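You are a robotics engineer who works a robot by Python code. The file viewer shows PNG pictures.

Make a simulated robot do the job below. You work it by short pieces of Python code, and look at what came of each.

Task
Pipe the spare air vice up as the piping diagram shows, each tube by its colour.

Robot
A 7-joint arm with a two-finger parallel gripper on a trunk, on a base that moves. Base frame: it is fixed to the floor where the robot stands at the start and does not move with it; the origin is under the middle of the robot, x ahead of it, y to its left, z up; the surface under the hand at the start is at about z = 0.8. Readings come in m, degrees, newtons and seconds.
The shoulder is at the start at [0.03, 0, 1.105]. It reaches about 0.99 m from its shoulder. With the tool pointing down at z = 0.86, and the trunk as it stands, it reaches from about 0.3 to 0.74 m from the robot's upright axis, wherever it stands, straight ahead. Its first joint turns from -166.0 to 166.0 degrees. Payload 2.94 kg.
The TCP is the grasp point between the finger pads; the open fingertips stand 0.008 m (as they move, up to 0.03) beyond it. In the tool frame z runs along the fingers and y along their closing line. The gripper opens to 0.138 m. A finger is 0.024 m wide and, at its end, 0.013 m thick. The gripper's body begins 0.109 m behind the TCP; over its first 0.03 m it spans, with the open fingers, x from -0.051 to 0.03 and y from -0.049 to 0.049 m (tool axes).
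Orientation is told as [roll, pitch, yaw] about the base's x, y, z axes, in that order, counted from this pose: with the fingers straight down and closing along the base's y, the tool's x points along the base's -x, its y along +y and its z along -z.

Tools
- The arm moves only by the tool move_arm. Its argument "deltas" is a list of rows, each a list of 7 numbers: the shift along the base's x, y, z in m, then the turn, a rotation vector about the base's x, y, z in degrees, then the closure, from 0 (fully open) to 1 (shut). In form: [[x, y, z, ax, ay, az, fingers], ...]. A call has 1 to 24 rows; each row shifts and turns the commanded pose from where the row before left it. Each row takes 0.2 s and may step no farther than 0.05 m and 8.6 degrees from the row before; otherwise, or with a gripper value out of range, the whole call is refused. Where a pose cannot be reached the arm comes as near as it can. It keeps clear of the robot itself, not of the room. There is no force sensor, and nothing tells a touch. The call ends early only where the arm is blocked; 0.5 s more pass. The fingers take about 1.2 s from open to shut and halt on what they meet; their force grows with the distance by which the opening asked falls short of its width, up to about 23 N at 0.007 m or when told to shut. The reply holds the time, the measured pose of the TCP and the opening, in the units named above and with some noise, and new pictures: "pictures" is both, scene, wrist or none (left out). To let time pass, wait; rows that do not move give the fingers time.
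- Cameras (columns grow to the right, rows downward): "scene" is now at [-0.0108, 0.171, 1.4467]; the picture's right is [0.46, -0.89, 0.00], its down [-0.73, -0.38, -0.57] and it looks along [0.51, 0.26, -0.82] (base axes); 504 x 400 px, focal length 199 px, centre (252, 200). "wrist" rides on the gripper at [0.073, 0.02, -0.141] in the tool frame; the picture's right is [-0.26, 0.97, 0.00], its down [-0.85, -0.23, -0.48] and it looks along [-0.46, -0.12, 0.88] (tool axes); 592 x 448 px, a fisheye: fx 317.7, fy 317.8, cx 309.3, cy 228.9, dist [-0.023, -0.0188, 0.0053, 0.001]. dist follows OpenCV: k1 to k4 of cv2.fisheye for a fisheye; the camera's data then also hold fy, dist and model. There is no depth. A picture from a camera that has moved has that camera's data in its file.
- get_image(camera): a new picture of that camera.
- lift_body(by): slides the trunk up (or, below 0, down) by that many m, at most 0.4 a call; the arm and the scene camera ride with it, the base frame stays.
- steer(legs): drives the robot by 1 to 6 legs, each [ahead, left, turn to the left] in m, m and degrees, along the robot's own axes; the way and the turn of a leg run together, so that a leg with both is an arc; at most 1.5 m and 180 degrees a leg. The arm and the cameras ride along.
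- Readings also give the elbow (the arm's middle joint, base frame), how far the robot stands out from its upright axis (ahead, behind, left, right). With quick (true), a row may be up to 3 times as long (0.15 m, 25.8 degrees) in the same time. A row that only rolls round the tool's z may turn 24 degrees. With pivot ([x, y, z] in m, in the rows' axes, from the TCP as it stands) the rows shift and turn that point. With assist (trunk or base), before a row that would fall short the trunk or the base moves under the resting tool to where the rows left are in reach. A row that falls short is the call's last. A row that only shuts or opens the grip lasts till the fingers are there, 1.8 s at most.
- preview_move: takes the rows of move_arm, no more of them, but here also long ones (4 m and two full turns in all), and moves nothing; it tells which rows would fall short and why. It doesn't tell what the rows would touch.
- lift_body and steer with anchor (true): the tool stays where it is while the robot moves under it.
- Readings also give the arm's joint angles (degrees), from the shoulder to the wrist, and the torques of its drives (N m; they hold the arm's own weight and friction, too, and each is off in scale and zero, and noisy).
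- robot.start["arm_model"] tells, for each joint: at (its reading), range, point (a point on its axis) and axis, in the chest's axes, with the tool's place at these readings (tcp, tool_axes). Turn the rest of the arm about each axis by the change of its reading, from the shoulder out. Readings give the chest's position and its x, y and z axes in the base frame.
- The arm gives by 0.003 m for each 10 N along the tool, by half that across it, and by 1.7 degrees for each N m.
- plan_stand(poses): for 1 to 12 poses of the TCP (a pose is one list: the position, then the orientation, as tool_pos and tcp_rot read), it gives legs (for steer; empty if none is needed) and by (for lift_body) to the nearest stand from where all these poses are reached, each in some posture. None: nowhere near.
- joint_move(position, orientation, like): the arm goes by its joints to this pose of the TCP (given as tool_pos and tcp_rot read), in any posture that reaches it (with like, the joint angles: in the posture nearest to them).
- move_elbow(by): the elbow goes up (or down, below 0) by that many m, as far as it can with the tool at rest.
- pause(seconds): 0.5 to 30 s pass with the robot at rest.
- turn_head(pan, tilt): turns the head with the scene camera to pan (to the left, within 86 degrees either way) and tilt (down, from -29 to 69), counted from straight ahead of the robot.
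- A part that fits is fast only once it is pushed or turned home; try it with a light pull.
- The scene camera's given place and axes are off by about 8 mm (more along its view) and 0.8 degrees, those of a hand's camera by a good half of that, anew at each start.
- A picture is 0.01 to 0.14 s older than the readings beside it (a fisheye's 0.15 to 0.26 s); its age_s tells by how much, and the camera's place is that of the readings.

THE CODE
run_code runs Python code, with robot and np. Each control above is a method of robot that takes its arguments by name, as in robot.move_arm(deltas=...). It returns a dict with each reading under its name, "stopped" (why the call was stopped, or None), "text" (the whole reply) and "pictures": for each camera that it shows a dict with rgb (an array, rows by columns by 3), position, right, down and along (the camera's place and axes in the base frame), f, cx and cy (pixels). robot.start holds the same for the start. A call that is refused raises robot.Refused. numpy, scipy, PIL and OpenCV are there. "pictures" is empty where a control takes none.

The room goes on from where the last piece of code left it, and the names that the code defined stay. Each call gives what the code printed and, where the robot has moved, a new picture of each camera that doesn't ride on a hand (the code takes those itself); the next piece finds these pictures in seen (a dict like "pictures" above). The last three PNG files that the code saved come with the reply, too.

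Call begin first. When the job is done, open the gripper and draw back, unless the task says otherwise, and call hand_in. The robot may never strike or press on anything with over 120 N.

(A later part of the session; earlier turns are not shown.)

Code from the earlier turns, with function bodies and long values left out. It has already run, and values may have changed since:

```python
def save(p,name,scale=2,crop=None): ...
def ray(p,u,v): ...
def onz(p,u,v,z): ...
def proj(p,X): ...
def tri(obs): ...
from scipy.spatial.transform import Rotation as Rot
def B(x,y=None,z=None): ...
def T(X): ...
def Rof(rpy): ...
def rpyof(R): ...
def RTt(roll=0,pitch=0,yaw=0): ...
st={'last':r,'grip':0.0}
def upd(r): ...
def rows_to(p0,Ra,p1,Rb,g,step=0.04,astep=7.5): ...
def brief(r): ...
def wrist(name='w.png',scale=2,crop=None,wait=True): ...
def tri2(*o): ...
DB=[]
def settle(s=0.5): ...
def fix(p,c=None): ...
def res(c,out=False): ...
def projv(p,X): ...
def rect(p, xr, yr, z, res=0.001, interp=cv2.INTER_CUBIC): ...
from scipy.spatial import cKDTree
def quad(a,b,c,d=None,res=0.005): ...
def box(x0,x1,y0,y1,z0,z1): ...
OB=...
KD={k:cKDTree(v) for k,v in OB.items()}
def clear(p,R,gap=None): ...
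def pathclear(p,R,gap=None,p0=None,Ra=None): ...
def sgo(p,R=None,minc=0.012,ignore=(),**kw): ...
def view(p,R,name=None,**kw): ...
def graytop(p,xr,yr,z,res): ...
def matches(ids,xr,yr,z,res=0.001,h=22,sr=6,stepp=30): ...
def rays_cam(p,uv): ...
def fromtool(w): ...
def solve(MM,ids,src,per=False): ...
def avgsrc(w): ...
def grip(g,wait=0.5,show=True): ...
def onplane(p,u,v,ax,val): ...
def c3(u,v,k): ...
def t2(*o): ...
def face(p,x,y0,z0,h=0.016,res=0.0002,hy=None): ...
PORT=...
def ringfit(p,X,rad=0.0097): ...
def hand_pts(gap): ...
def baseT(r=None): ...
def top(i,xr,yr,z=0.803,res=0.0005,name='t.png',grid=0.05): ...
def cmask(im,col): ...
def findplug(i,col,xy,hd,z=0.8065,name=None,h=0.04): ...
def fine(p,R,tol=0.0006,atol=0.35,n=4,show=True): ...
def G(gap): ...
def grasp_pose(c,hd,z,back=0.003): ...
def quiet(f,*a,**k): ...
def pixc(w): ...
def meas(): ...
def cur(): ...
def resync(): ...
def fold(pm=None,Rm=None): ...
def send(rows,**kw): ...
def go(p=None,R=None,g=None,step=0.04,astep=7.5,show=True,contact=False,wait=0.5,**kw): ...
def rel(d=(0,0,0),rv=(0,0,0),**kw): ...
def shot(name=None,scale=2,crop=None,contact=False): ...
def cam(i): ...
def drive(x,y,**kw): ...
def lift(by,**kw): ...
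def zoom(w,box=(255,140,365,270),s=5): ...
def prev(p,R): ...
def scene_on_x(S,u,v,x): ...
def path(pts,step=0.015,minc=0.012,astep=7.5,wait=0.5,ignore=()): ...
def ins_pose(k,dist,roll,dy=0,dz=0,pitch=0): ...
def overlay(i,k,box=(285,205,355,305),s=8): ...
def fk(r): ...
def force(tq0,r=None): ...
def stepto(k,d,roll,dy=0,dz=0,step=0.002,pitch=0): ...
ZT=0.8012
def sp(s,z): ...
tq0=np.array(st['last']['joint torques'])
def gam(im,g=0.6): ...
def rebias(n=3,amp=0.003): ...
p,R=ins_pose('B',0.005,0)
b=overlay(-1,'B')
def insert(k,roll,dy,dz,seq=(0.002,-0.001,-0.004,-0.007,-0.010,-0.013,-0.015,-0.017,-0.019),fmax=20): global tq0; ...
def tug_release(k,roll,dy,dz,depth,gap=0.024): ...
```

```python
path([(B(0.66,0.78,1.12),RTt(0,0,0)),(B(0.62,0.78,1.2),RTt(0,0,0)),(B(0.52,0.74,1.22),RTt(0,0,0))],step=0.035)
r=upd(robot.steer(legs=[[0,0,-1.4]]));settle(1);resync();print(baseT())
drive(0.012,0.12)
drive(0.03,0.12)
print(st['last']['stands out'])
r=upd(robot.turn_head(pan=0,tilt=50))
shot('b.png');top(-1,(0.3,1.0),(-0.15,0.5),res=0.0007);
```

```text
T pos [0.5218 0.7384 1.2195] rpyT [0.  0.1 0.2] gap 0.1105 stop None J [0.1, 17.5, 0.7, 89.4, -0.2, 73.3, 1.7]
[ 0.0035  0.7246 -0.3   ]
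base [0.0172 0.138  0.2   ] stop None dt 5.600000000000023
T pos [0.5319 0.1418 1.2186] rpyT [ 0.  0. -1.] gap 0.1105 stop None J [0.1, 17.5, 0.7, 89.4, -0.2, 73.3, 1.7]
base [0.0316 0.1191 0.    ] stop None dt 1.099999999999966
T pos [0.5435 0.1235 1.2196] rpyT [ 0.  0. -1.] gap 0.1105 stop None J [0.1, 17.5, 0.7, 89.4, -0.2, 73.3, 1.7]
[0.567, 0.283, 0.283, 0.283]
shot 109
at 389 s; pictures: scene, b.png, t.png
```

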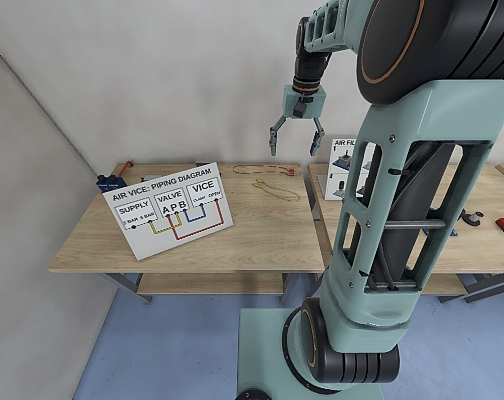

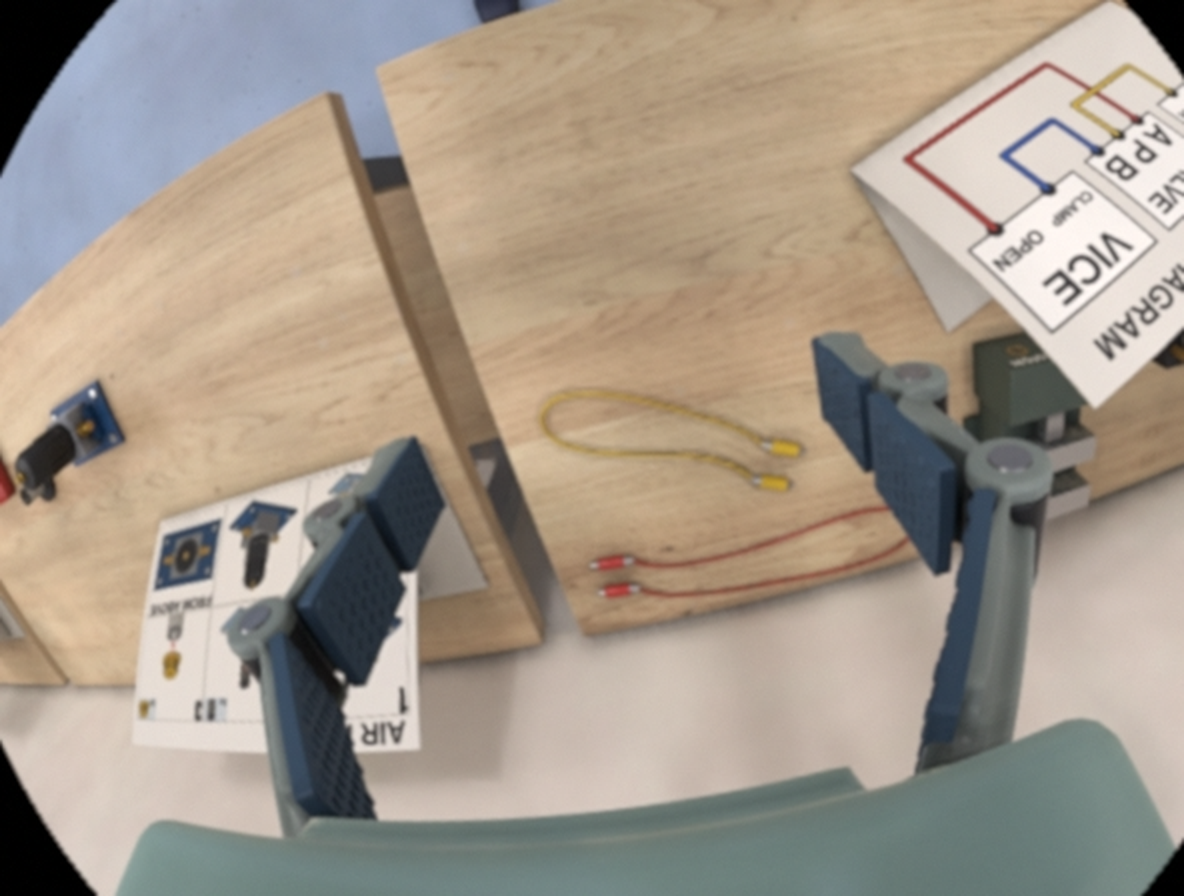

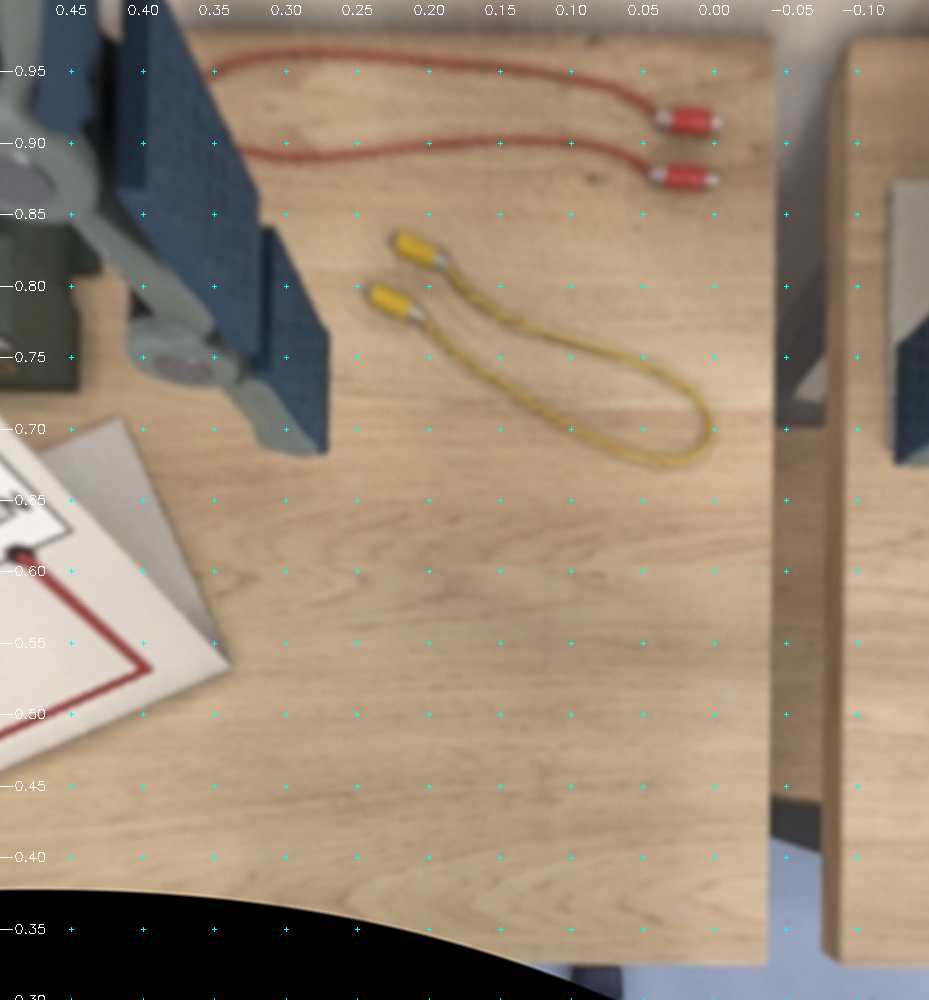

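```python
OB['nbsign']=quad((0.67,-0.10,0.84),(0.67,-0.52,0.84),(0.81,-0.10,1.085),res=0.008);KD['nbsign']=cKDTree(OB['nbsign'])
print(t2((109,361,459),(31,318,484)),t2((109,420,750),(31,351,765)))
lift(-0.13);print(st['last']['stands out'])
def tilt(t,yaw,az=0):
    ax=B(np.sin(np.radians(az)),-np.cos(np.radians(az)),0)
    return Rot.from_rotvec(ax*np.radians(t)).as_matrix()@RTt(0,0,yaw)
for t in(10,12,14,17):
    R=tilt(t,68,5);print(t,prev(B(0.826,0.208,0.808)-R[:,2]*0.025,R))
```

```text
(array([ 0.7294, -0.2739,  0.6767]), [[0.1, 0.1], [-0.1, -0.1]]) (array([ 0.841 , -0.1309,  1.0575]), [[-0.2, -0.5], [0.2, 0.4]])
T pos [0.5446 0.1241 1.0897] rpyT [ 0.  0. -1.] gap 0.1105 stop None J [0.1, 17.5, 0.7, 89.3, -0.2, 73.3, 1.7]
[0.0016, 0.1238, 1.0974] None
[0.567, 0.283, 0.283, 0.283]
10 would fall short: row 1 (row 1: the arm is stretched; short by 0.008 m and 1.0 degrees; no clear posture reaches the last pose from here; it does with the base 0.1 m ahead and 0.0 to the left; it does with the tool turned by [-2.0, -15.0, -1.0] degrees about the base axes; with assist the robot looks for a place from which the rows are in reach)
12 every row is in reach
14 every row is in reach
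17 every row is in reach
at 391 s; pictures: scene
```

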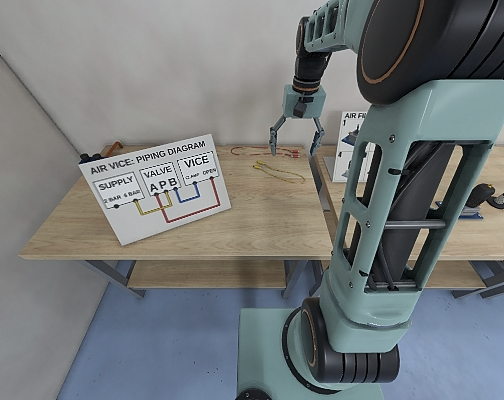

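```python
grip(G(0.04))
R=tilt(14,68,5)
path([(B(0.70,0.18,0.95),tilt(14,40,5)),(B(0.80,0.205,0.87),R)],step=0.03)
rebias(2)
shot('b.png')
top(-1,(0.75,0.90),(0.12,0.27),z=0.807,res=0.0002,grid=0.01)
c,hd=findplug(-1,'yellow',(0.826,0.208),66,z=0.807,name='a.png')
```

```text
grip 0.7101449275362319 gap 0.0398
T pos [0.8018 0.2051 0.8683] rpyT [-12.5  -6.2  68.7] gap 0.0398 stop None J [-1.6, 65.3, 13.6, 45.0, -15.0, 56.9, -55.4]
bias mm [-0.67  1.29  0.53] sd [1.   0.5  0.65] deg [0.01 0.06 0.04]
shot 110
plug c=[0.8241 0.212 ] hd=62.6 L=0.0280 W=0.0135
at 401 s; pictures: scene, b.png, t.png, a.png
```

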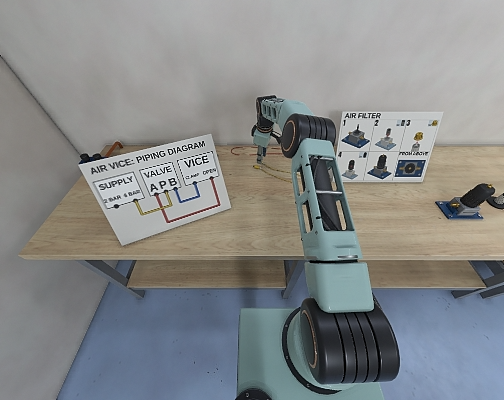

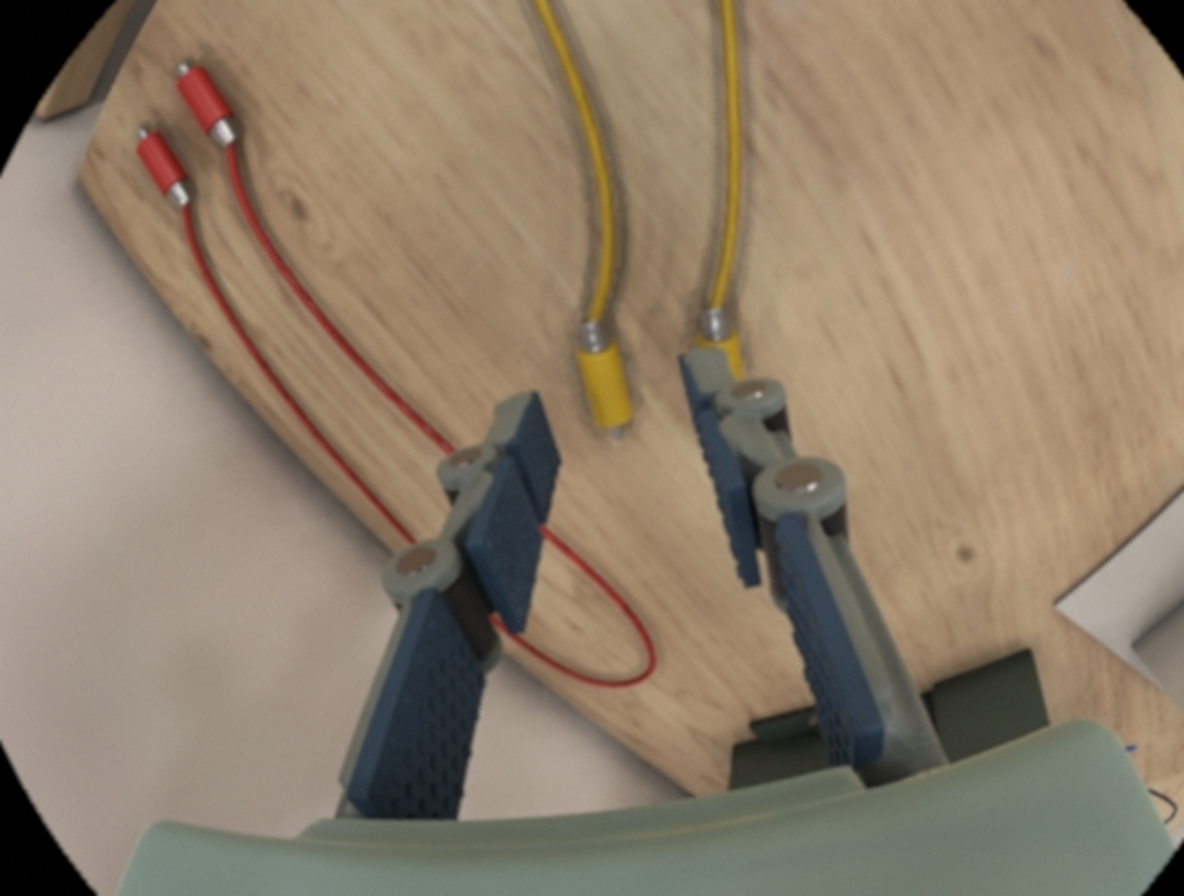

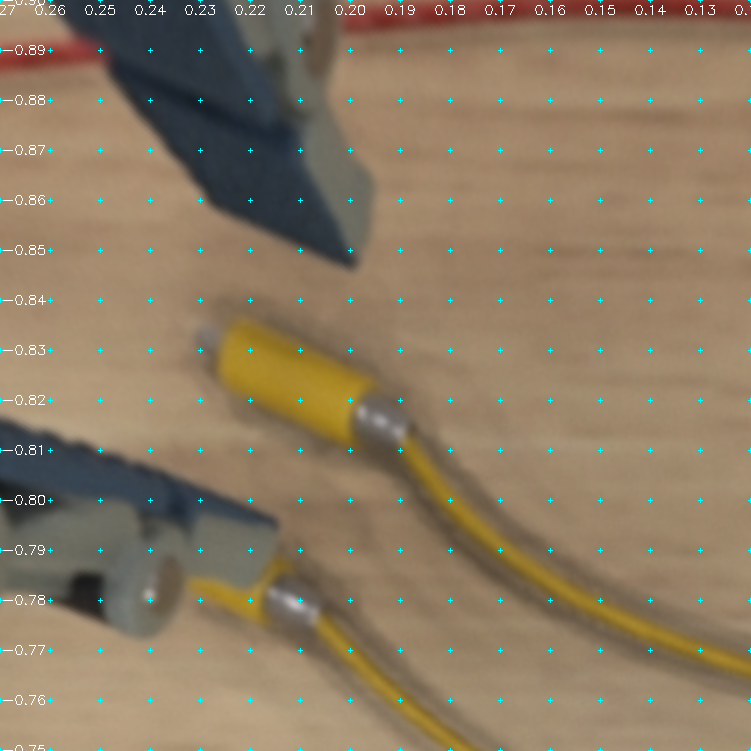

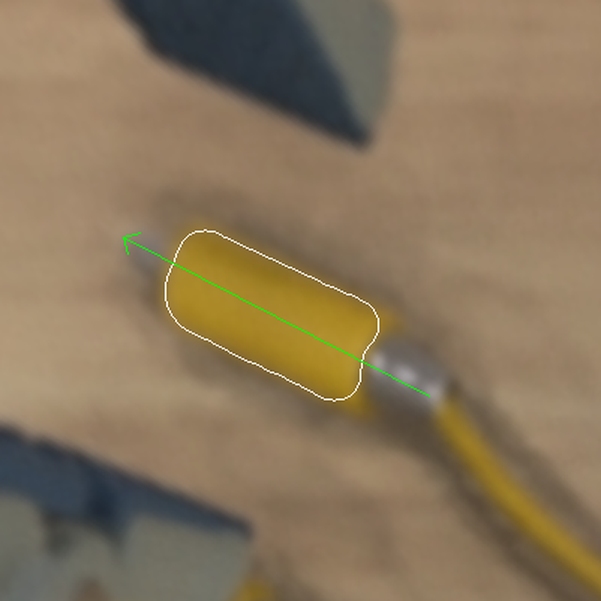

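```python
def tipz(gap): return np.interp(gap,[0,0.014,0.035,0.06,0.1,0.138],[0.025,0.027,0.029,0.03,0.024,0.008])
def lowest(R,gap):
    return min((R@np.array([x,s_*(gap/2+0.013),tipz(gap)]))[2] for x in(-.012,.012) for s_ in(-1,1))
def tilt_grasp(c,hd,R,gap,back,h=0.0):
    a=np.array([np.cos(np.radians(hd)),np.sin(np.radians(hd))]);q=B(*(c-a*back),0.8075)
    ztcp=ZT+h-lowest(R,gap);t=(q[2]-ztcp)/R[2,2]
    return q-R[:,2]*t,t
R=tilt(13.5,64,3);grip(G(0.019))
p,t=tilt_grasp(c,64,R,0.019,0.0045);print(T(p),t,prev(p,R))
go(p-R[:,2]*0.018,R,step=0.01);w0=shot()
go(p-R[:,2]*0.004,R,step=0.005);tq0=np.array(st['last']['joint torques'])
for d in(0.002,0,-0.0015):
    go(p-R[:,2]*d,R,contact=True,show=False);F=force(tq0);print(d,F)
    if F[2]<-2: break
w1=shot(contact=True)
save(gam(np.hstack([zoom(w) for w in (w0,w1)]),0.8),'a.png',1)
```

```text
grip 0.8623188405797102 gap 0.0188
[0.8158 0.2076 0.8339] 0.02711838097435917 every row is in reach
T pos [0.8121 0.2075 0.8509] rpyT [-12.1  -6.4  64.7] gap 0.0188 stop None J [-3.0, 69.9, 12.4, 38.6, -14.7, 58.8, -51.9]
shot 111
T pos [0.816  0.2066 0.8381] rpyT [-12.1  -6.4  64.7] gap 0.0188 stop None J [-3.2, 72.4, 12.4, 35.6, -14.7, 59.2, -52.3]
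lag mm [ 0.8  0.2 -0.2] deg [-0.2 -0.2 -0. ] tq [-0.48, -26.96, -0.13, -9.87, -0.01, -0.45, 0.03]
0.002 [ 0.0929 -0.0589  0.0033]
lag mm [ 1.  -0.7  0.4] deg [-0.2 -0.2 -0. ] tq [-0.32, -27.3, -0.1, -9.71, 0.0, -0.46, 0.01]
0 [ 0.0821 -0.0526  0.0937]
lag mm [ 0.6 -0.7  1.3] deg [-0.2 -0.2 -0. ] tq [-0.39, -24.81, -0.17, -8.98, 0.01, -0.31, 0.01]
-0.0015 [ 0.2743  0.0148 -2.6033]
shot 112
at 408 s; pictures: scene, a.png
```

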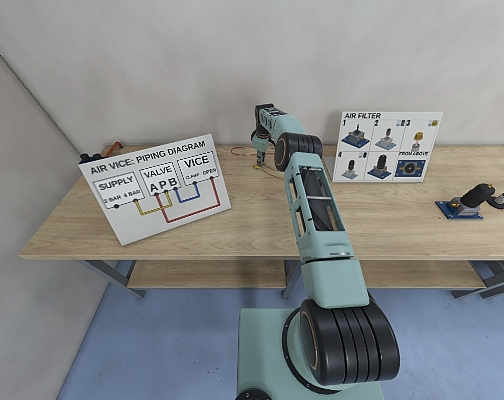

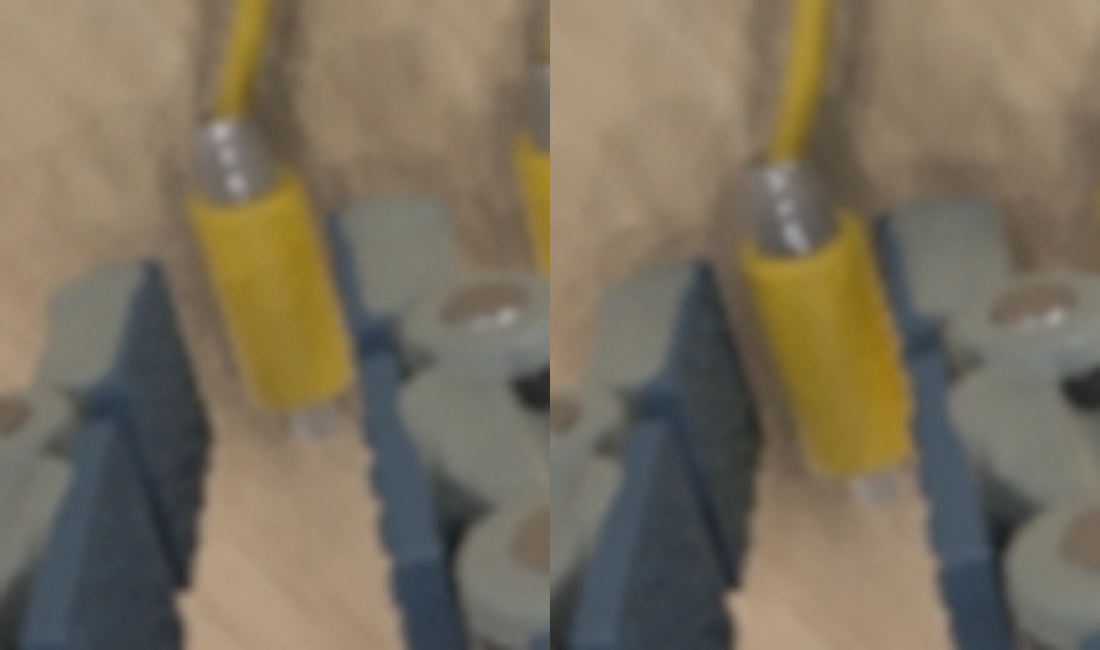

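```python
go(p+R[:,2]*0.002,R,contact=True,show=False)
grip(1.0);w0=shot(contact=True)
go(p+B(-0.003,0,0.014),R,step=0.004);w1=shot()
save(gam(np.hstack([zoom(w) for w in (w0,w1)]),0.8),'a.png',1)
```

```text
lag mm [ 0.5 -0.7  1.8] deg [-0.2 -0.2 -0. ] tq [-0.38, -25.1, -0.2, -8.82, -0.02, -0.35, 0.02]
grip 1.0 gap 0.0139
shot 113
T pos [0.8127 0.206  0.8458] rpyT [-12.1  -6.4  64.7] gap 0.0139 stop None J [-3.0, 70.9, 12.4, 37.2, -14.6, 59.2, -52.2]
shot 114
at 412 s; pictures: scene, a.png
```

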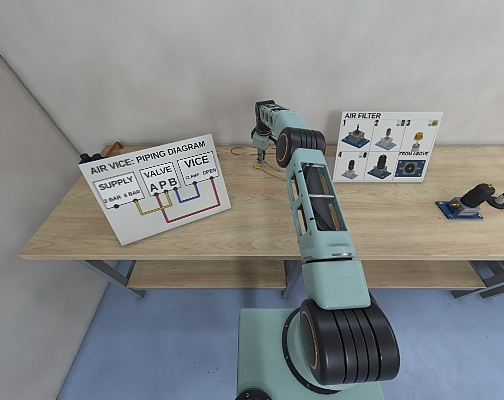

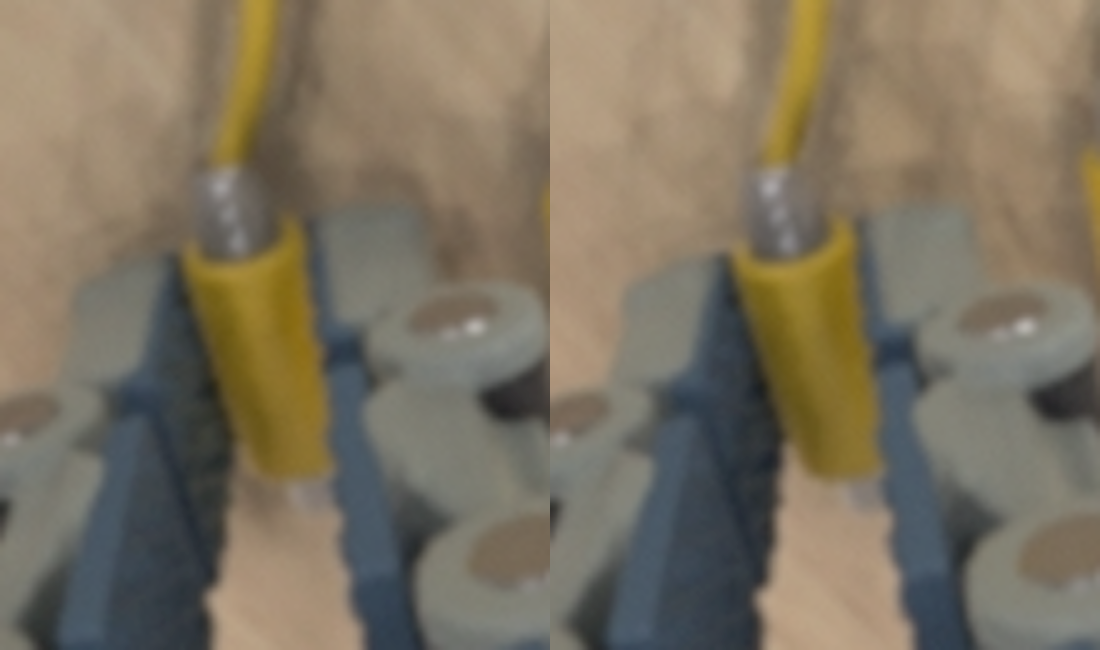

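```python
path([(B(0.79,0.20,0.875),R),(B(0.62,0.20,0.875),RTt(0,0,64))],step=0.012)
shot('b.png')
R=RTt(0,0,64)
go(B(0.62,0.20,0.842),R,step=0.008)
tq0=np.array(st['last']['joint torques'])
go(B(0.62,0.20,0.8365),R,step=0.002,contact=True);print(force(tq0))
w1=shot(contact=True)
grip(G(0.018))
go(B(0.62,0.20,0.8298),R,step=0.003,contact=True);print(force(tq0))
w2=shot(contact=True)
save(gam(np.hstack([zoom(w) for w in (DB[39],w1,w2)]),.8),'a.png',1)
```

```text
T pos [0.62   0.2003 0.8731] rpyT [ 0.  -0.2 63.9] gap 0.0139 stop None J [1.1, 43.8, 13.7, 85.3, -11.8, 52.3, -47.7]
shot 115
T pos [0.6214 0.2003 0.8416] rpyT [ 0.  -0.2 63.9] gap 0.0139 stop None J [0.8, 46.8, 13.1, 85.8, -12.5, 48.8, -47.3]
lag mm [ 2.4 -0.6  1. ] deg [ 0.2 -0.1 -0.1] tq [-0.53, -21.6, 0.53, -8.13, 0.05, 0.02, 0.02]
T pos [0.6224 0.1994 0.8375] rpyT [ 0.  -0.2 63.9] gap 0.0139 stop None J [0.7, 47.3, 13.0, 85.7, -12.6, 48.4, -47.2]
[-0.0896 -0.0865 -0.4765]
shot 116
grip 0.8695652173913044 gap 0.0182
lag mm [ 1.  -0.1  0.4] deg [ 0.2 -0.1 -0.1] tq [-0.63, -21.91, 0.47, -7.92, 0.07, -0.01, 0.02]
T pos [0.621  0.1999 0.8302] rpyT [ 0.  -0.2 63.9] gap 0.0182 stop None J [0.5, 48.0, 12.9, 85.7, -12.8, 47.7, -47.1]
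[-0.0319  0.0042 -0.6157]
shot 117
at 422 s; pictures: scene, b.png, a.png
```

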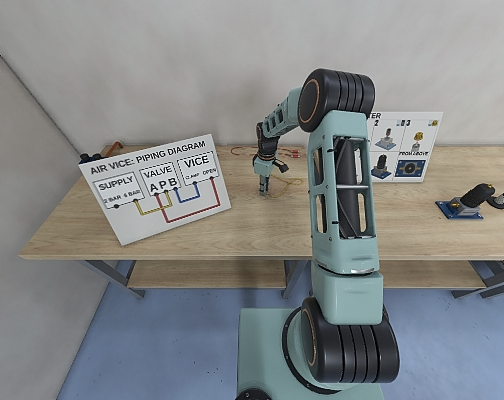

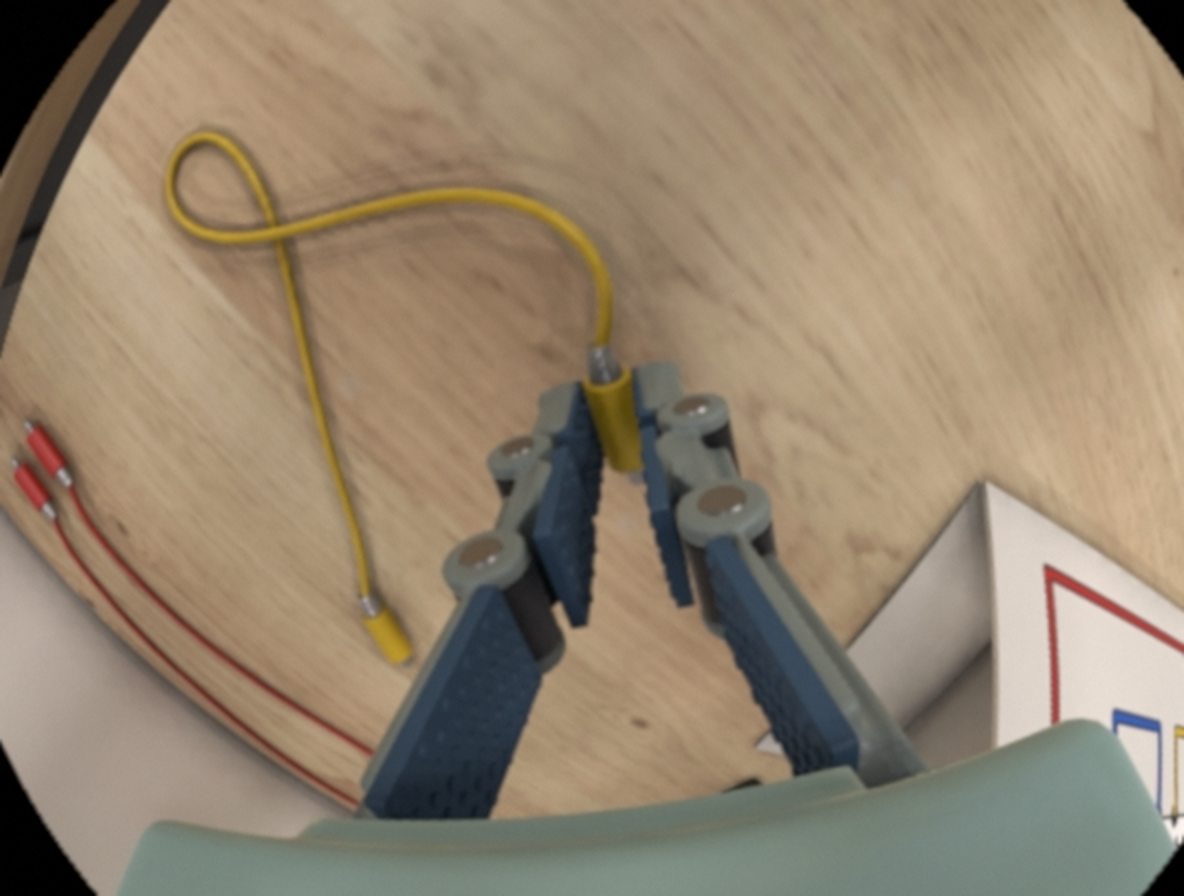

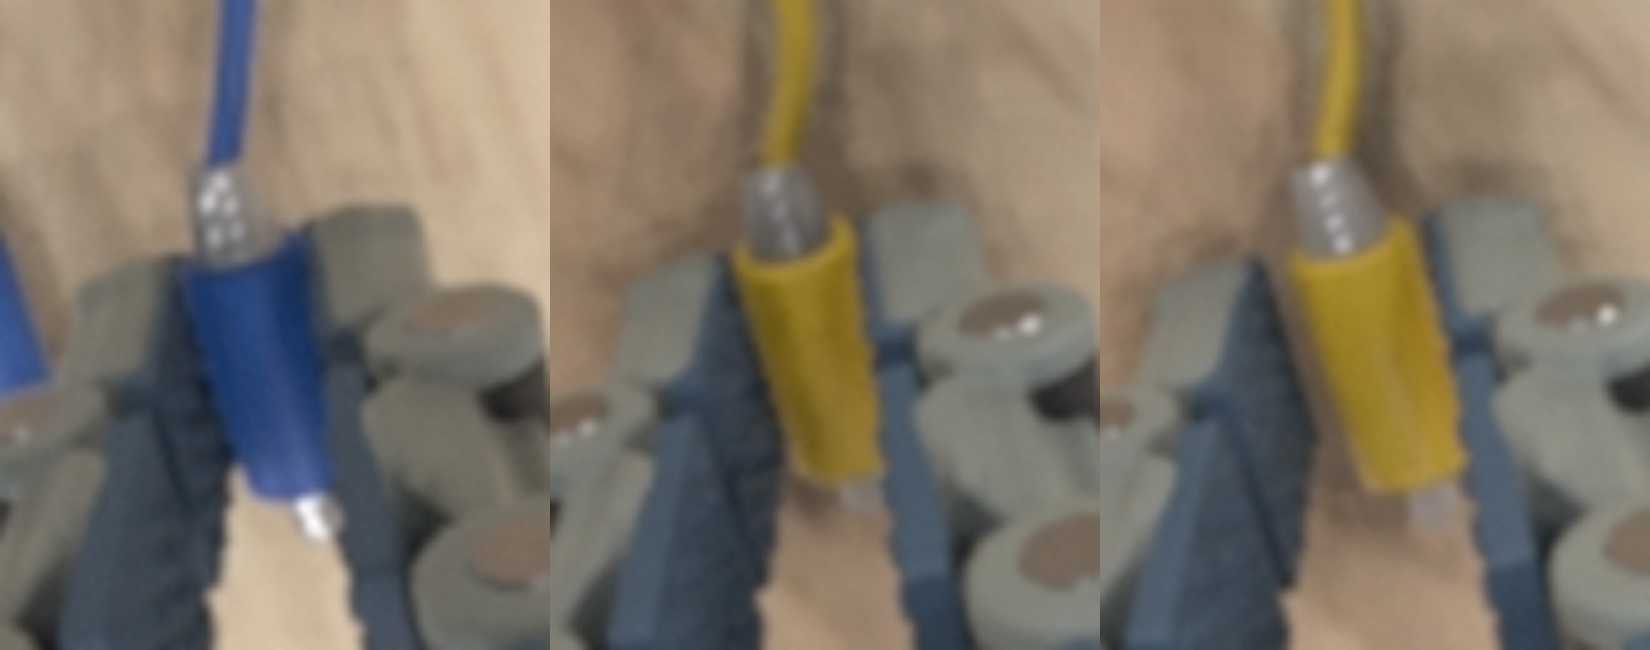

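```python
a=np.array([np.cos(np.radians(64)),np.sin(np.radians(64))])
go(B(0.62-a[0]*0.002,0.20-a[1]*0.002,0.8295),R,contact=True,show=False)
grip(1.0)
rel((0,0,0.03),step=0.01);w1=shot()
save(gam(np.hstack([zoom(w) for w in (DB[39],DB[90],w1)]),.8),'a.png',1)
path([(B(0.60,0.16,1.0),RTt(0,0,30))],step=0.02)
lift(0.13)
path([(B(0.58,0.14,1.42),RTt(0,-40,0))],step=0.02,wait=1.5)
r=upd(robot.turn_head(pan=-5,tilt=30));save(r['pictures']['scene'],'b.png',3,(150,100,400,350))
```

```text
lag mm [ 1.2 -0.5  0.6] deg [ 0.2 -0.1 -0.1] tq [-0.64, -21.15, 0.47, -8.17, 0.07, -0.01, 0.03]
grip 1.0 gap 0.014
T pos [0.6202 0.1964 0.8594] rpyT [ 0.  -0.2 63.9] gap 0.014 stop None J [1.2, 45.0, 13.5, 85.8, -12.2, 50.6, -47.7]
shot 118
T pos [0.5995 0.1594 1.0003] rpyT [ 0.1  0.1 30.1] gap 0.0135 stop None J [0.9, 30.6, 7.3, 84.7, -4.1, 65.1, -23.0]
T pos [0.6014 0.1608 1.1299] rpyT [ 0.1  0.1 30.1] gap 0.0135 stop None J [0.9, 30.6, 7.4, 84.6, -4.1, 65.2, -23.0]
[0.0017, 0.1234, 1.2263] None
T pos [0.5796 0.1397 1.4191] rpyT [  0.3 -40.   -0.3] gap 0.0135 stop None J [-19.1, -6.3, -14.3, 95.2, -5.4, 51.1, 6.3]
at 439 s; pictures: scene, a.png, b.png
```

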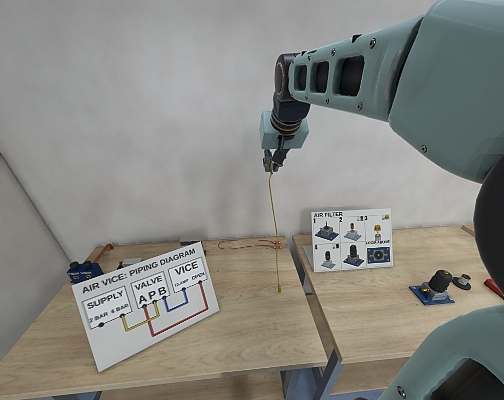

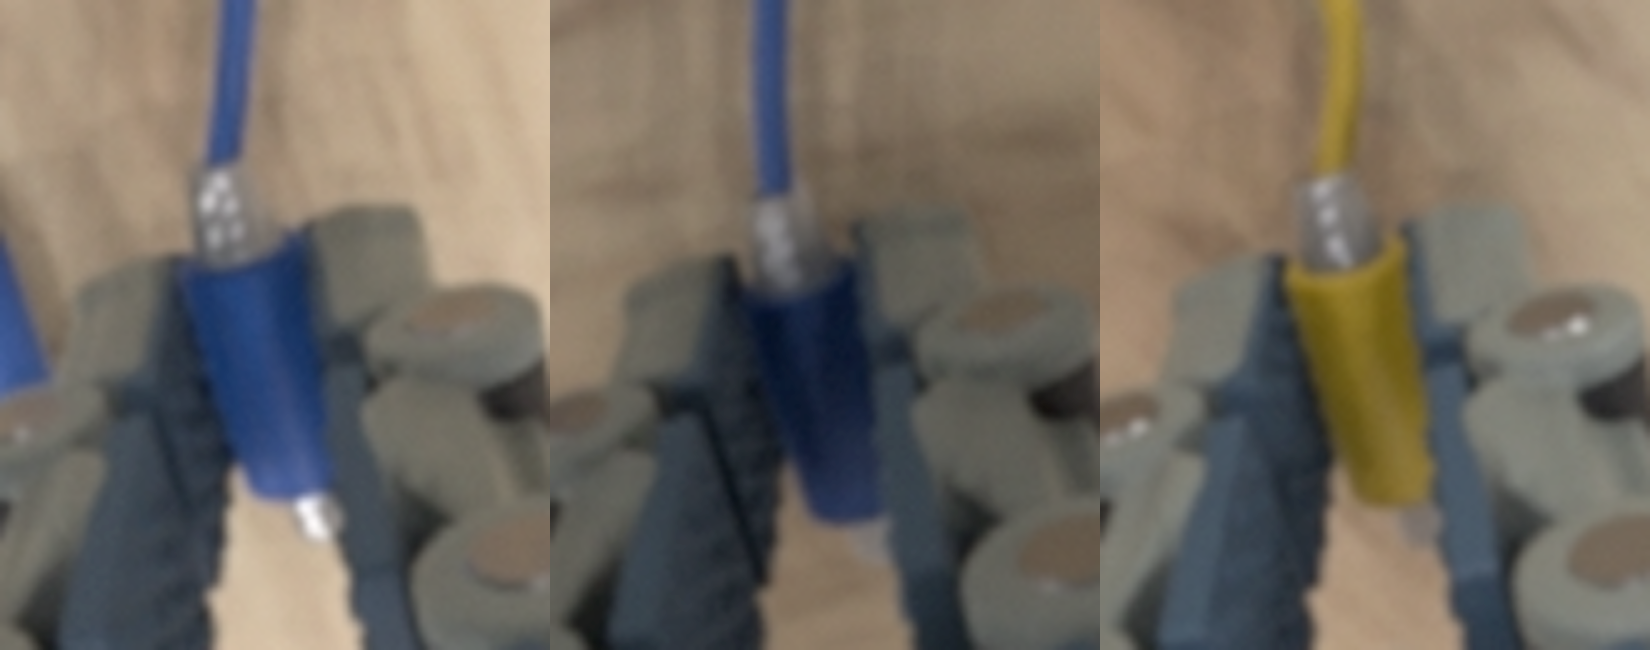

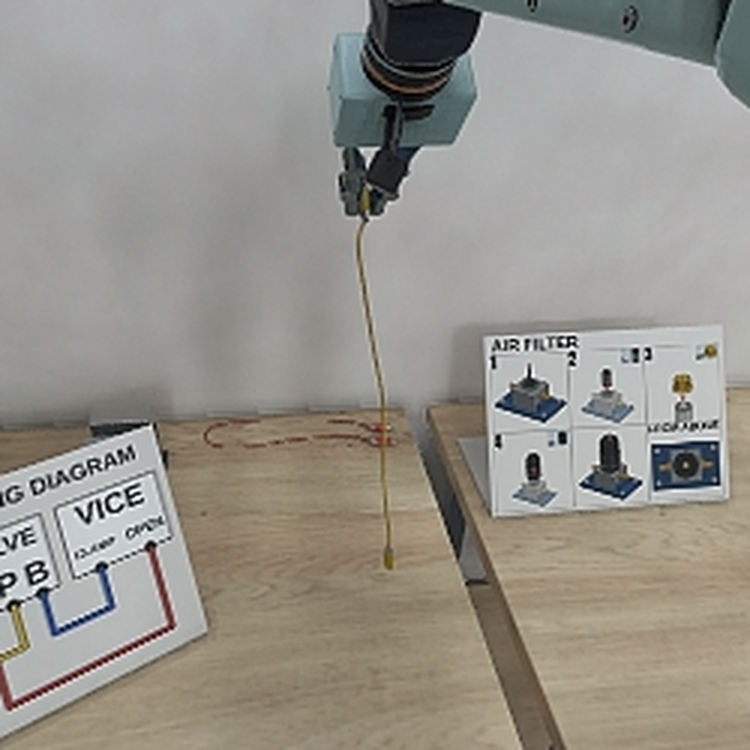

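```python
TIP=np.array([-0.0267,-0.0006,0.0230])
S=seen['scene'];print(scene_on_x(S,279.5,291,0.56))
go(B(0.60,0.14,1.70),RTt(0,-70,0),step=0.02,wait=2)
drive(0.005,0.12)
drive(0.005,0.80)
r=upd(robot.turn_head(pan=0,tilt=35));save(r['pictures']['scene'],'a.png',2)
```

```text
[0.56   0.0873 0.8724]
T pos [0.5986 0.1378 1.7008] rpyT [  0.7 -70.3  -0.8] gap 0.0135 stop None J [-21.5, -6.1, -14.7, 65.9, -9.3, 50.0, 7.2]
base [0.0027 0.1196 0.    ] stop None dt 1.5
T pos [0.5725 0.1405 1.7001] rpyT [  0.7 -70.   -0.8] gap 0.0135 stop None J [-21.5, -5.9, -14.7, 65.5, -9.1, 50.4, 7.0]
base [0.006  0.8028 0.4   ] stop None dt 6.399999999999977
T pos [0.5727 0.8253 1.7017] rpyT [  0.7 -70.   -0.4] gap 0.0135 stop None J [-21.5, -5.9, -14.7, 65.5, -9.1, 50.4, 7.0]
at 458 s; pictures: scene, a.png
```

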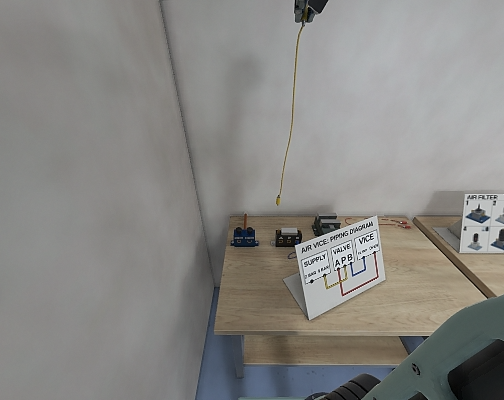

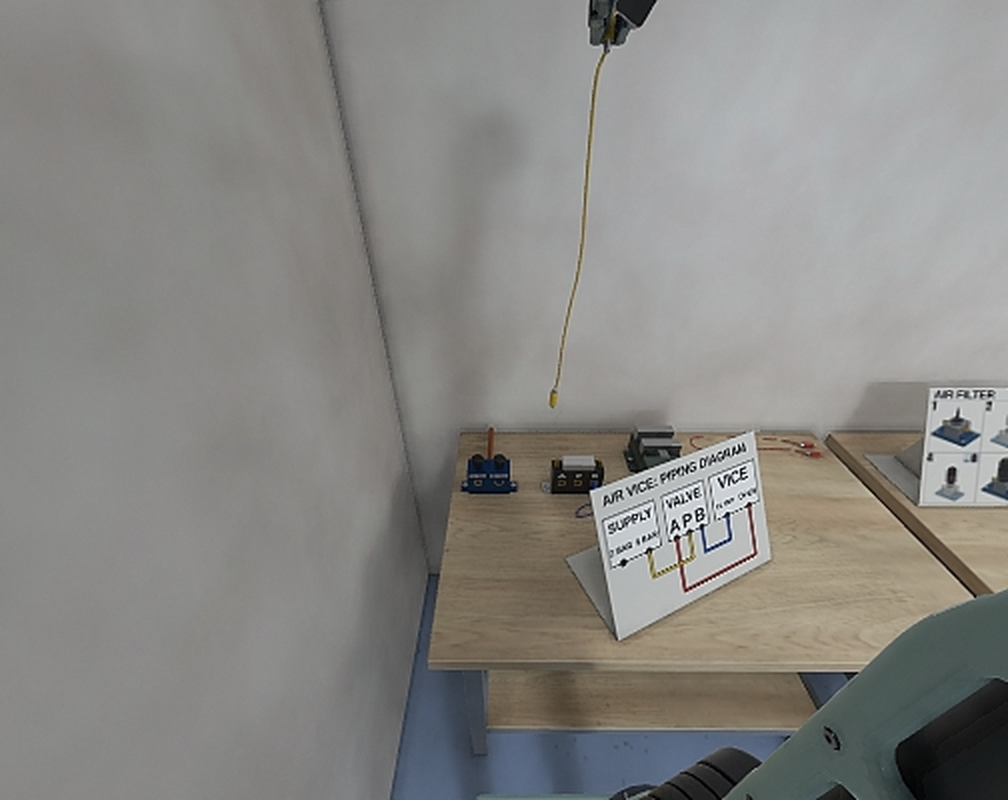

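```python
go(B(0.53,0.96,1.66),RTt(0,-65,0),step=0.012,wait=1)
go(B(0.50,0.97,1.38),RTt(0,-35,0),step=0.015,wait=4)
def scene(name=None,box=(170,130,340,370),s=4):
    S=robot.get_image(camera='scene')['pictures']['scene']
    if name: save(S,name,s,box)
    return S
S=scene();a=zoom(S,(170,100,340,370),3)
path([(B(0.52,0.96,1.31),RTt(0,-25,0)),(B(0.58,0.93,1.15),RTt(0,-10,0)),(B(0.63,0.89,1.0),RTt(0,0,0))],step=0.035)
S=scene();save(np.hstack([a,zoom(S,(170,100,340,370),3)]),'a.png',1)
shot('b.png')
```

```text
STOPPED stopped in row 12: the arm was blocked (arm near the robot's body); the commanded pose is now the measured one time_s: 463.0
tool_pos: [0.3171, 1.0289, 1.6678]
tcp_rot: [0.2, -66.3, 12.7]
finger_gap: 0.0135
joint angles: [-24.4, -6.9, 1.7, 70.2, -29.2, 56.6, 28.7]
joint torques: [-0.42, -9.17, -0.85, -9.75, -0.67, -1.67, 0.06]
elbow: [-0.1564, 0.7851, 1.5898]
joints allow a turn about the tool's z of: [10.0, -200.0]
trunk travel left (down, up): [-0.447, 0.007]
robot x, y, heading: [-0.1748, 0.7835, 13.4]
stands out: [0.568, 0.283, 0.283, 0.283]
chest position: [-0.177, 0.7821, 1.2273]
chest axes: [[0.9729, 0.2311, 0.0], [-0.2311, 0.9729, 0.0], [0.0, 0.0, 1.0]]
head pan, tilt: [-0.1, 34.9]
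stopped in row 12: the arm was blocked (arm near the robot's body); the commanded pose is now the measured one
Traceback (most recent call last):
  File "code72", line 2, in <module>
    go(B(0.53,0.96,1.66),RTt(0,-65,0),step=0.012,wait=1)
    ~~^^^^^^^^^^^^^^^^^^^^^^^^^^^^^^^^^^^^^^^^^^^^^^^^^^
  File "code31", line 28, in go
    r=send(rows_to(p0,Ra,p,R,st['grip'],step,astep),**kw)
  File "code31", line 22, in send
    print('STOPPED',r['stopped'],r['text']);settle();resync();raise Exception('stopped')
                                                              ^^^^^^^^^^^^^^^^^^^^^^^^^^
Exception: stopped
at 464 s; pictures: scene
```

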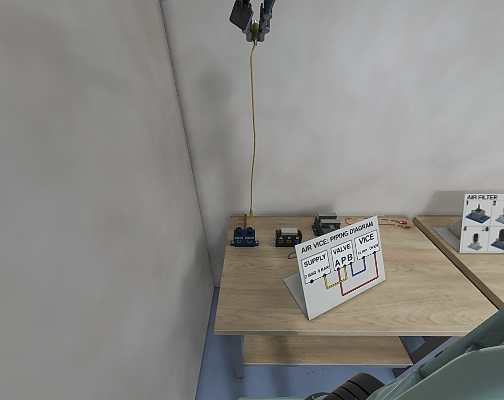

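```python
print(prev(B(0.62,0.88,1.66),RTt(0,-62,0)))
go(B(0.62,0.88,1.66),RTt(0,-62,0),step=0.012,wait=1)
drive(0.0,0.88)
print(T(st['last']['elbow']))
print(prev(B(0.52,0.97,1.38),RTt(0,-20,0)))
```

```text
every row is in reach
T pos [0.6174 0.8812 1.6594] rpyT [  0.2 -62.1  -0.3] gap 0.0135 stop None J [-17.7, 5.3, -6.4, 54.8, -11.7, 59.1, 12.4]
base [-0.0046  0.8794  0.3   ] stop None dt 1.6000000000000227
T pos [0.6133 0.9559 1.6594] rpyT [  0.3 -62.   -0.4] gap 0.0135 stop None J [-17.8, 5.3, -6.4, 54.8, -11.8, 59.1, 12.4]
[0.0934 0.8988 1.583 ]
every row is in reach
at 473 s; pictures: scene
```

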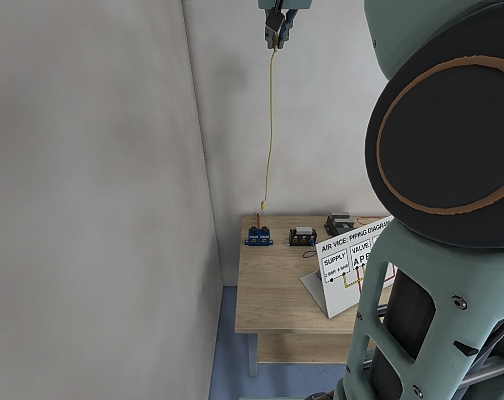

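```python
def scene(name=None,box=(170,130,340,370),s=4):
    S=robot.get_image(camera='scene')['pictures']['scene']
    if name: save(S,name,s,box)
    return S
path([(B(0.58,0.96,1.50),RTt(0,-35,0)),(B(0.52,0.965,1.385),RTt(0,-15,0))],step=0.012,wait=4)
S=scene();a=zoom(S,(170,100,340,370),3)
path([(B(0.54,0.955,1.31),RTt(0,-12,0)),(B(0.59,0.93,1.15),RTt(0,-5,0)),(B(0.63,0.89,1.0),RTt(0,0,0))],step=0.035)
S=scene();save(np.hstack([a,zoom(S,(170,100,340,370),3)]),'a.png',1)
shot('b.png')
```

```text
T pos [0.5199 0.9642 1.3851] rpyT [  0.2 -14.9  -0.1] gap 0.0135 stop None J [-15.4, 8.3, -5.2, 75.8, -1.9, 81.3, 10.9]
T pos [0.628  0.8897 1.    ] rpyT [-0.  -0.3  0. ] gap 0.0135 stop None J [-3.5, 48.3, -4.6, 76.0, 4.2, 55.5, -1.5]
shot 119
at 489 s; pictures: scene, a.png, b.png
```

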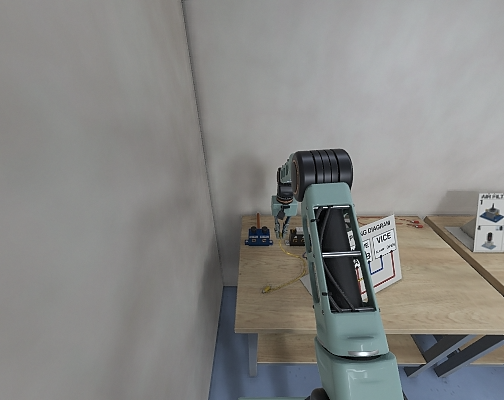

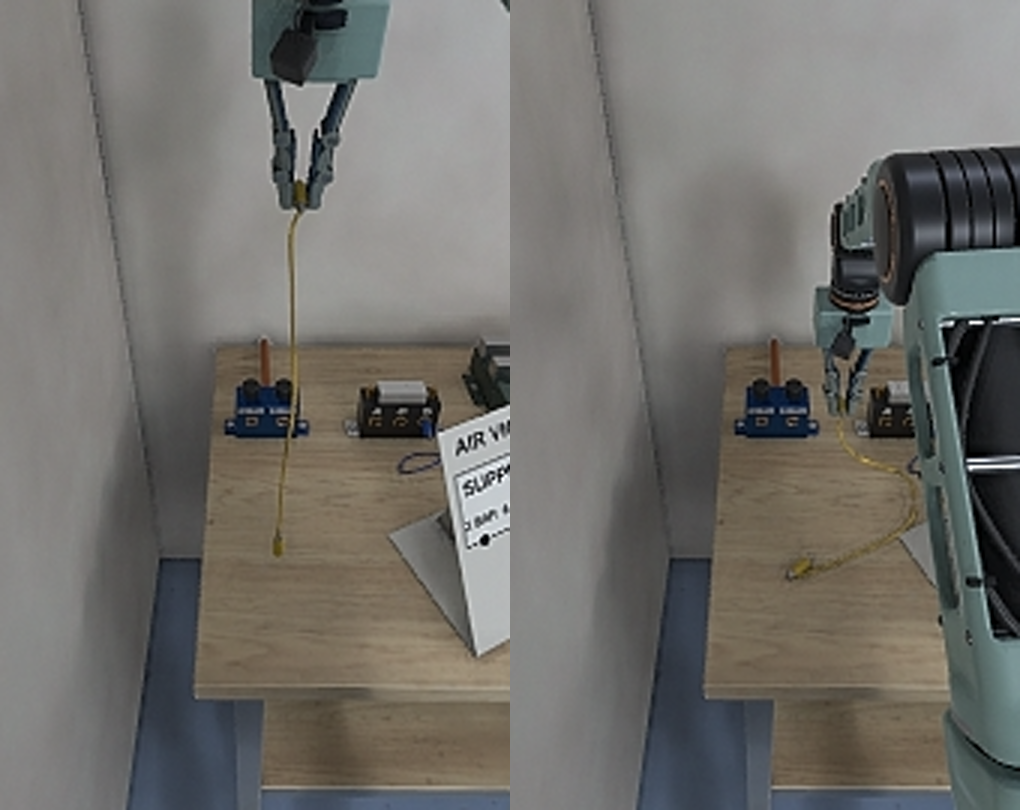

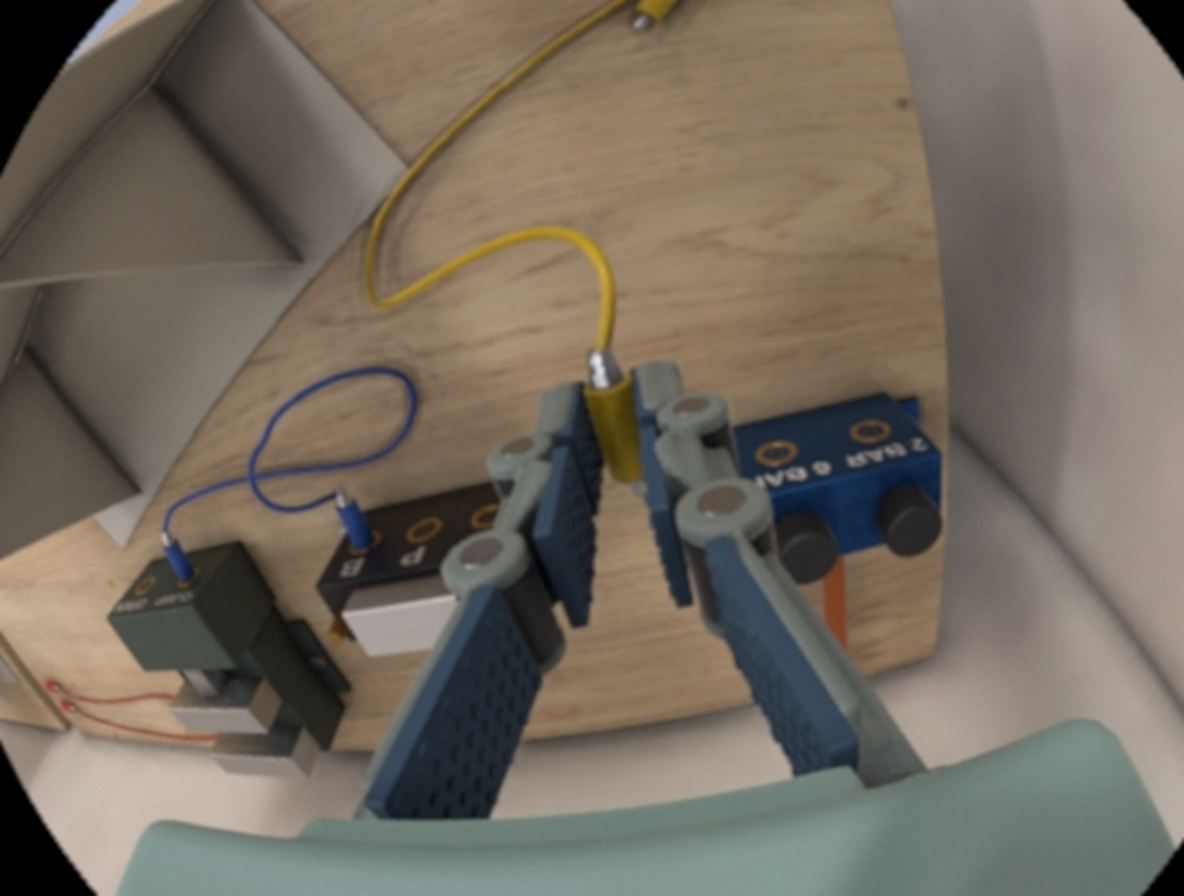

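```python
p,R=ins_pose('P',0.02,0);print(prev(*ins_pose('P',-0.019,0)))
path([(B(0.66,0.80,0.92),R),(p+B(0,0,0.02),R),(p,R)],step=0.012)
shot('b.png')
p,R=ins_pose('P',0.005,0);go(p,R,step=0.005);rebias(3);go(p,R);shot()
b=overlay(-1,'P');save(b,'a.png',1)
for k in 'A': print(k,PORT[k],ringfit(cam(-1),PORT[k])[:2])
```

```text
every row is in reach
T pos [0.6807 0.7466 0.8655] rpyT [ 0.1 -0.1  0.1] gap 0.0135 stop None J [10.2, 72.6, -3.7, 50.8, 4.4, 56.6, -13.4]
shot 120
T pos [0.696  0.7466 0.8668] rpyT [ 0.1 -0.1  0.1] gap 0.0135 stop None J [10.1, 76.2, -3.7, 43.1, 4.3, 60.7, -12.8]
bias mm [-0.52 -0.5  -0.58] sd [0.9  0.67 0.75] deg [ 0.1  -0.11  0.06]
T pos [0.6957 0.7479 0.8652] rpyT [0.2 0.3 0.1] gap 0.0135 stop None J [10.1, 76.8, -3.8, 41.7, 4.2, 61.9, -12.6]
shot 121
tip-port mm [-5.1  0.1 -0.3]
A [0.7274 0.7897 0.8444] (array([0.7895, 0.8436]), np.float64(0.7364612948326547))
at 504 s; pictures: scene, b.png, a.png
```

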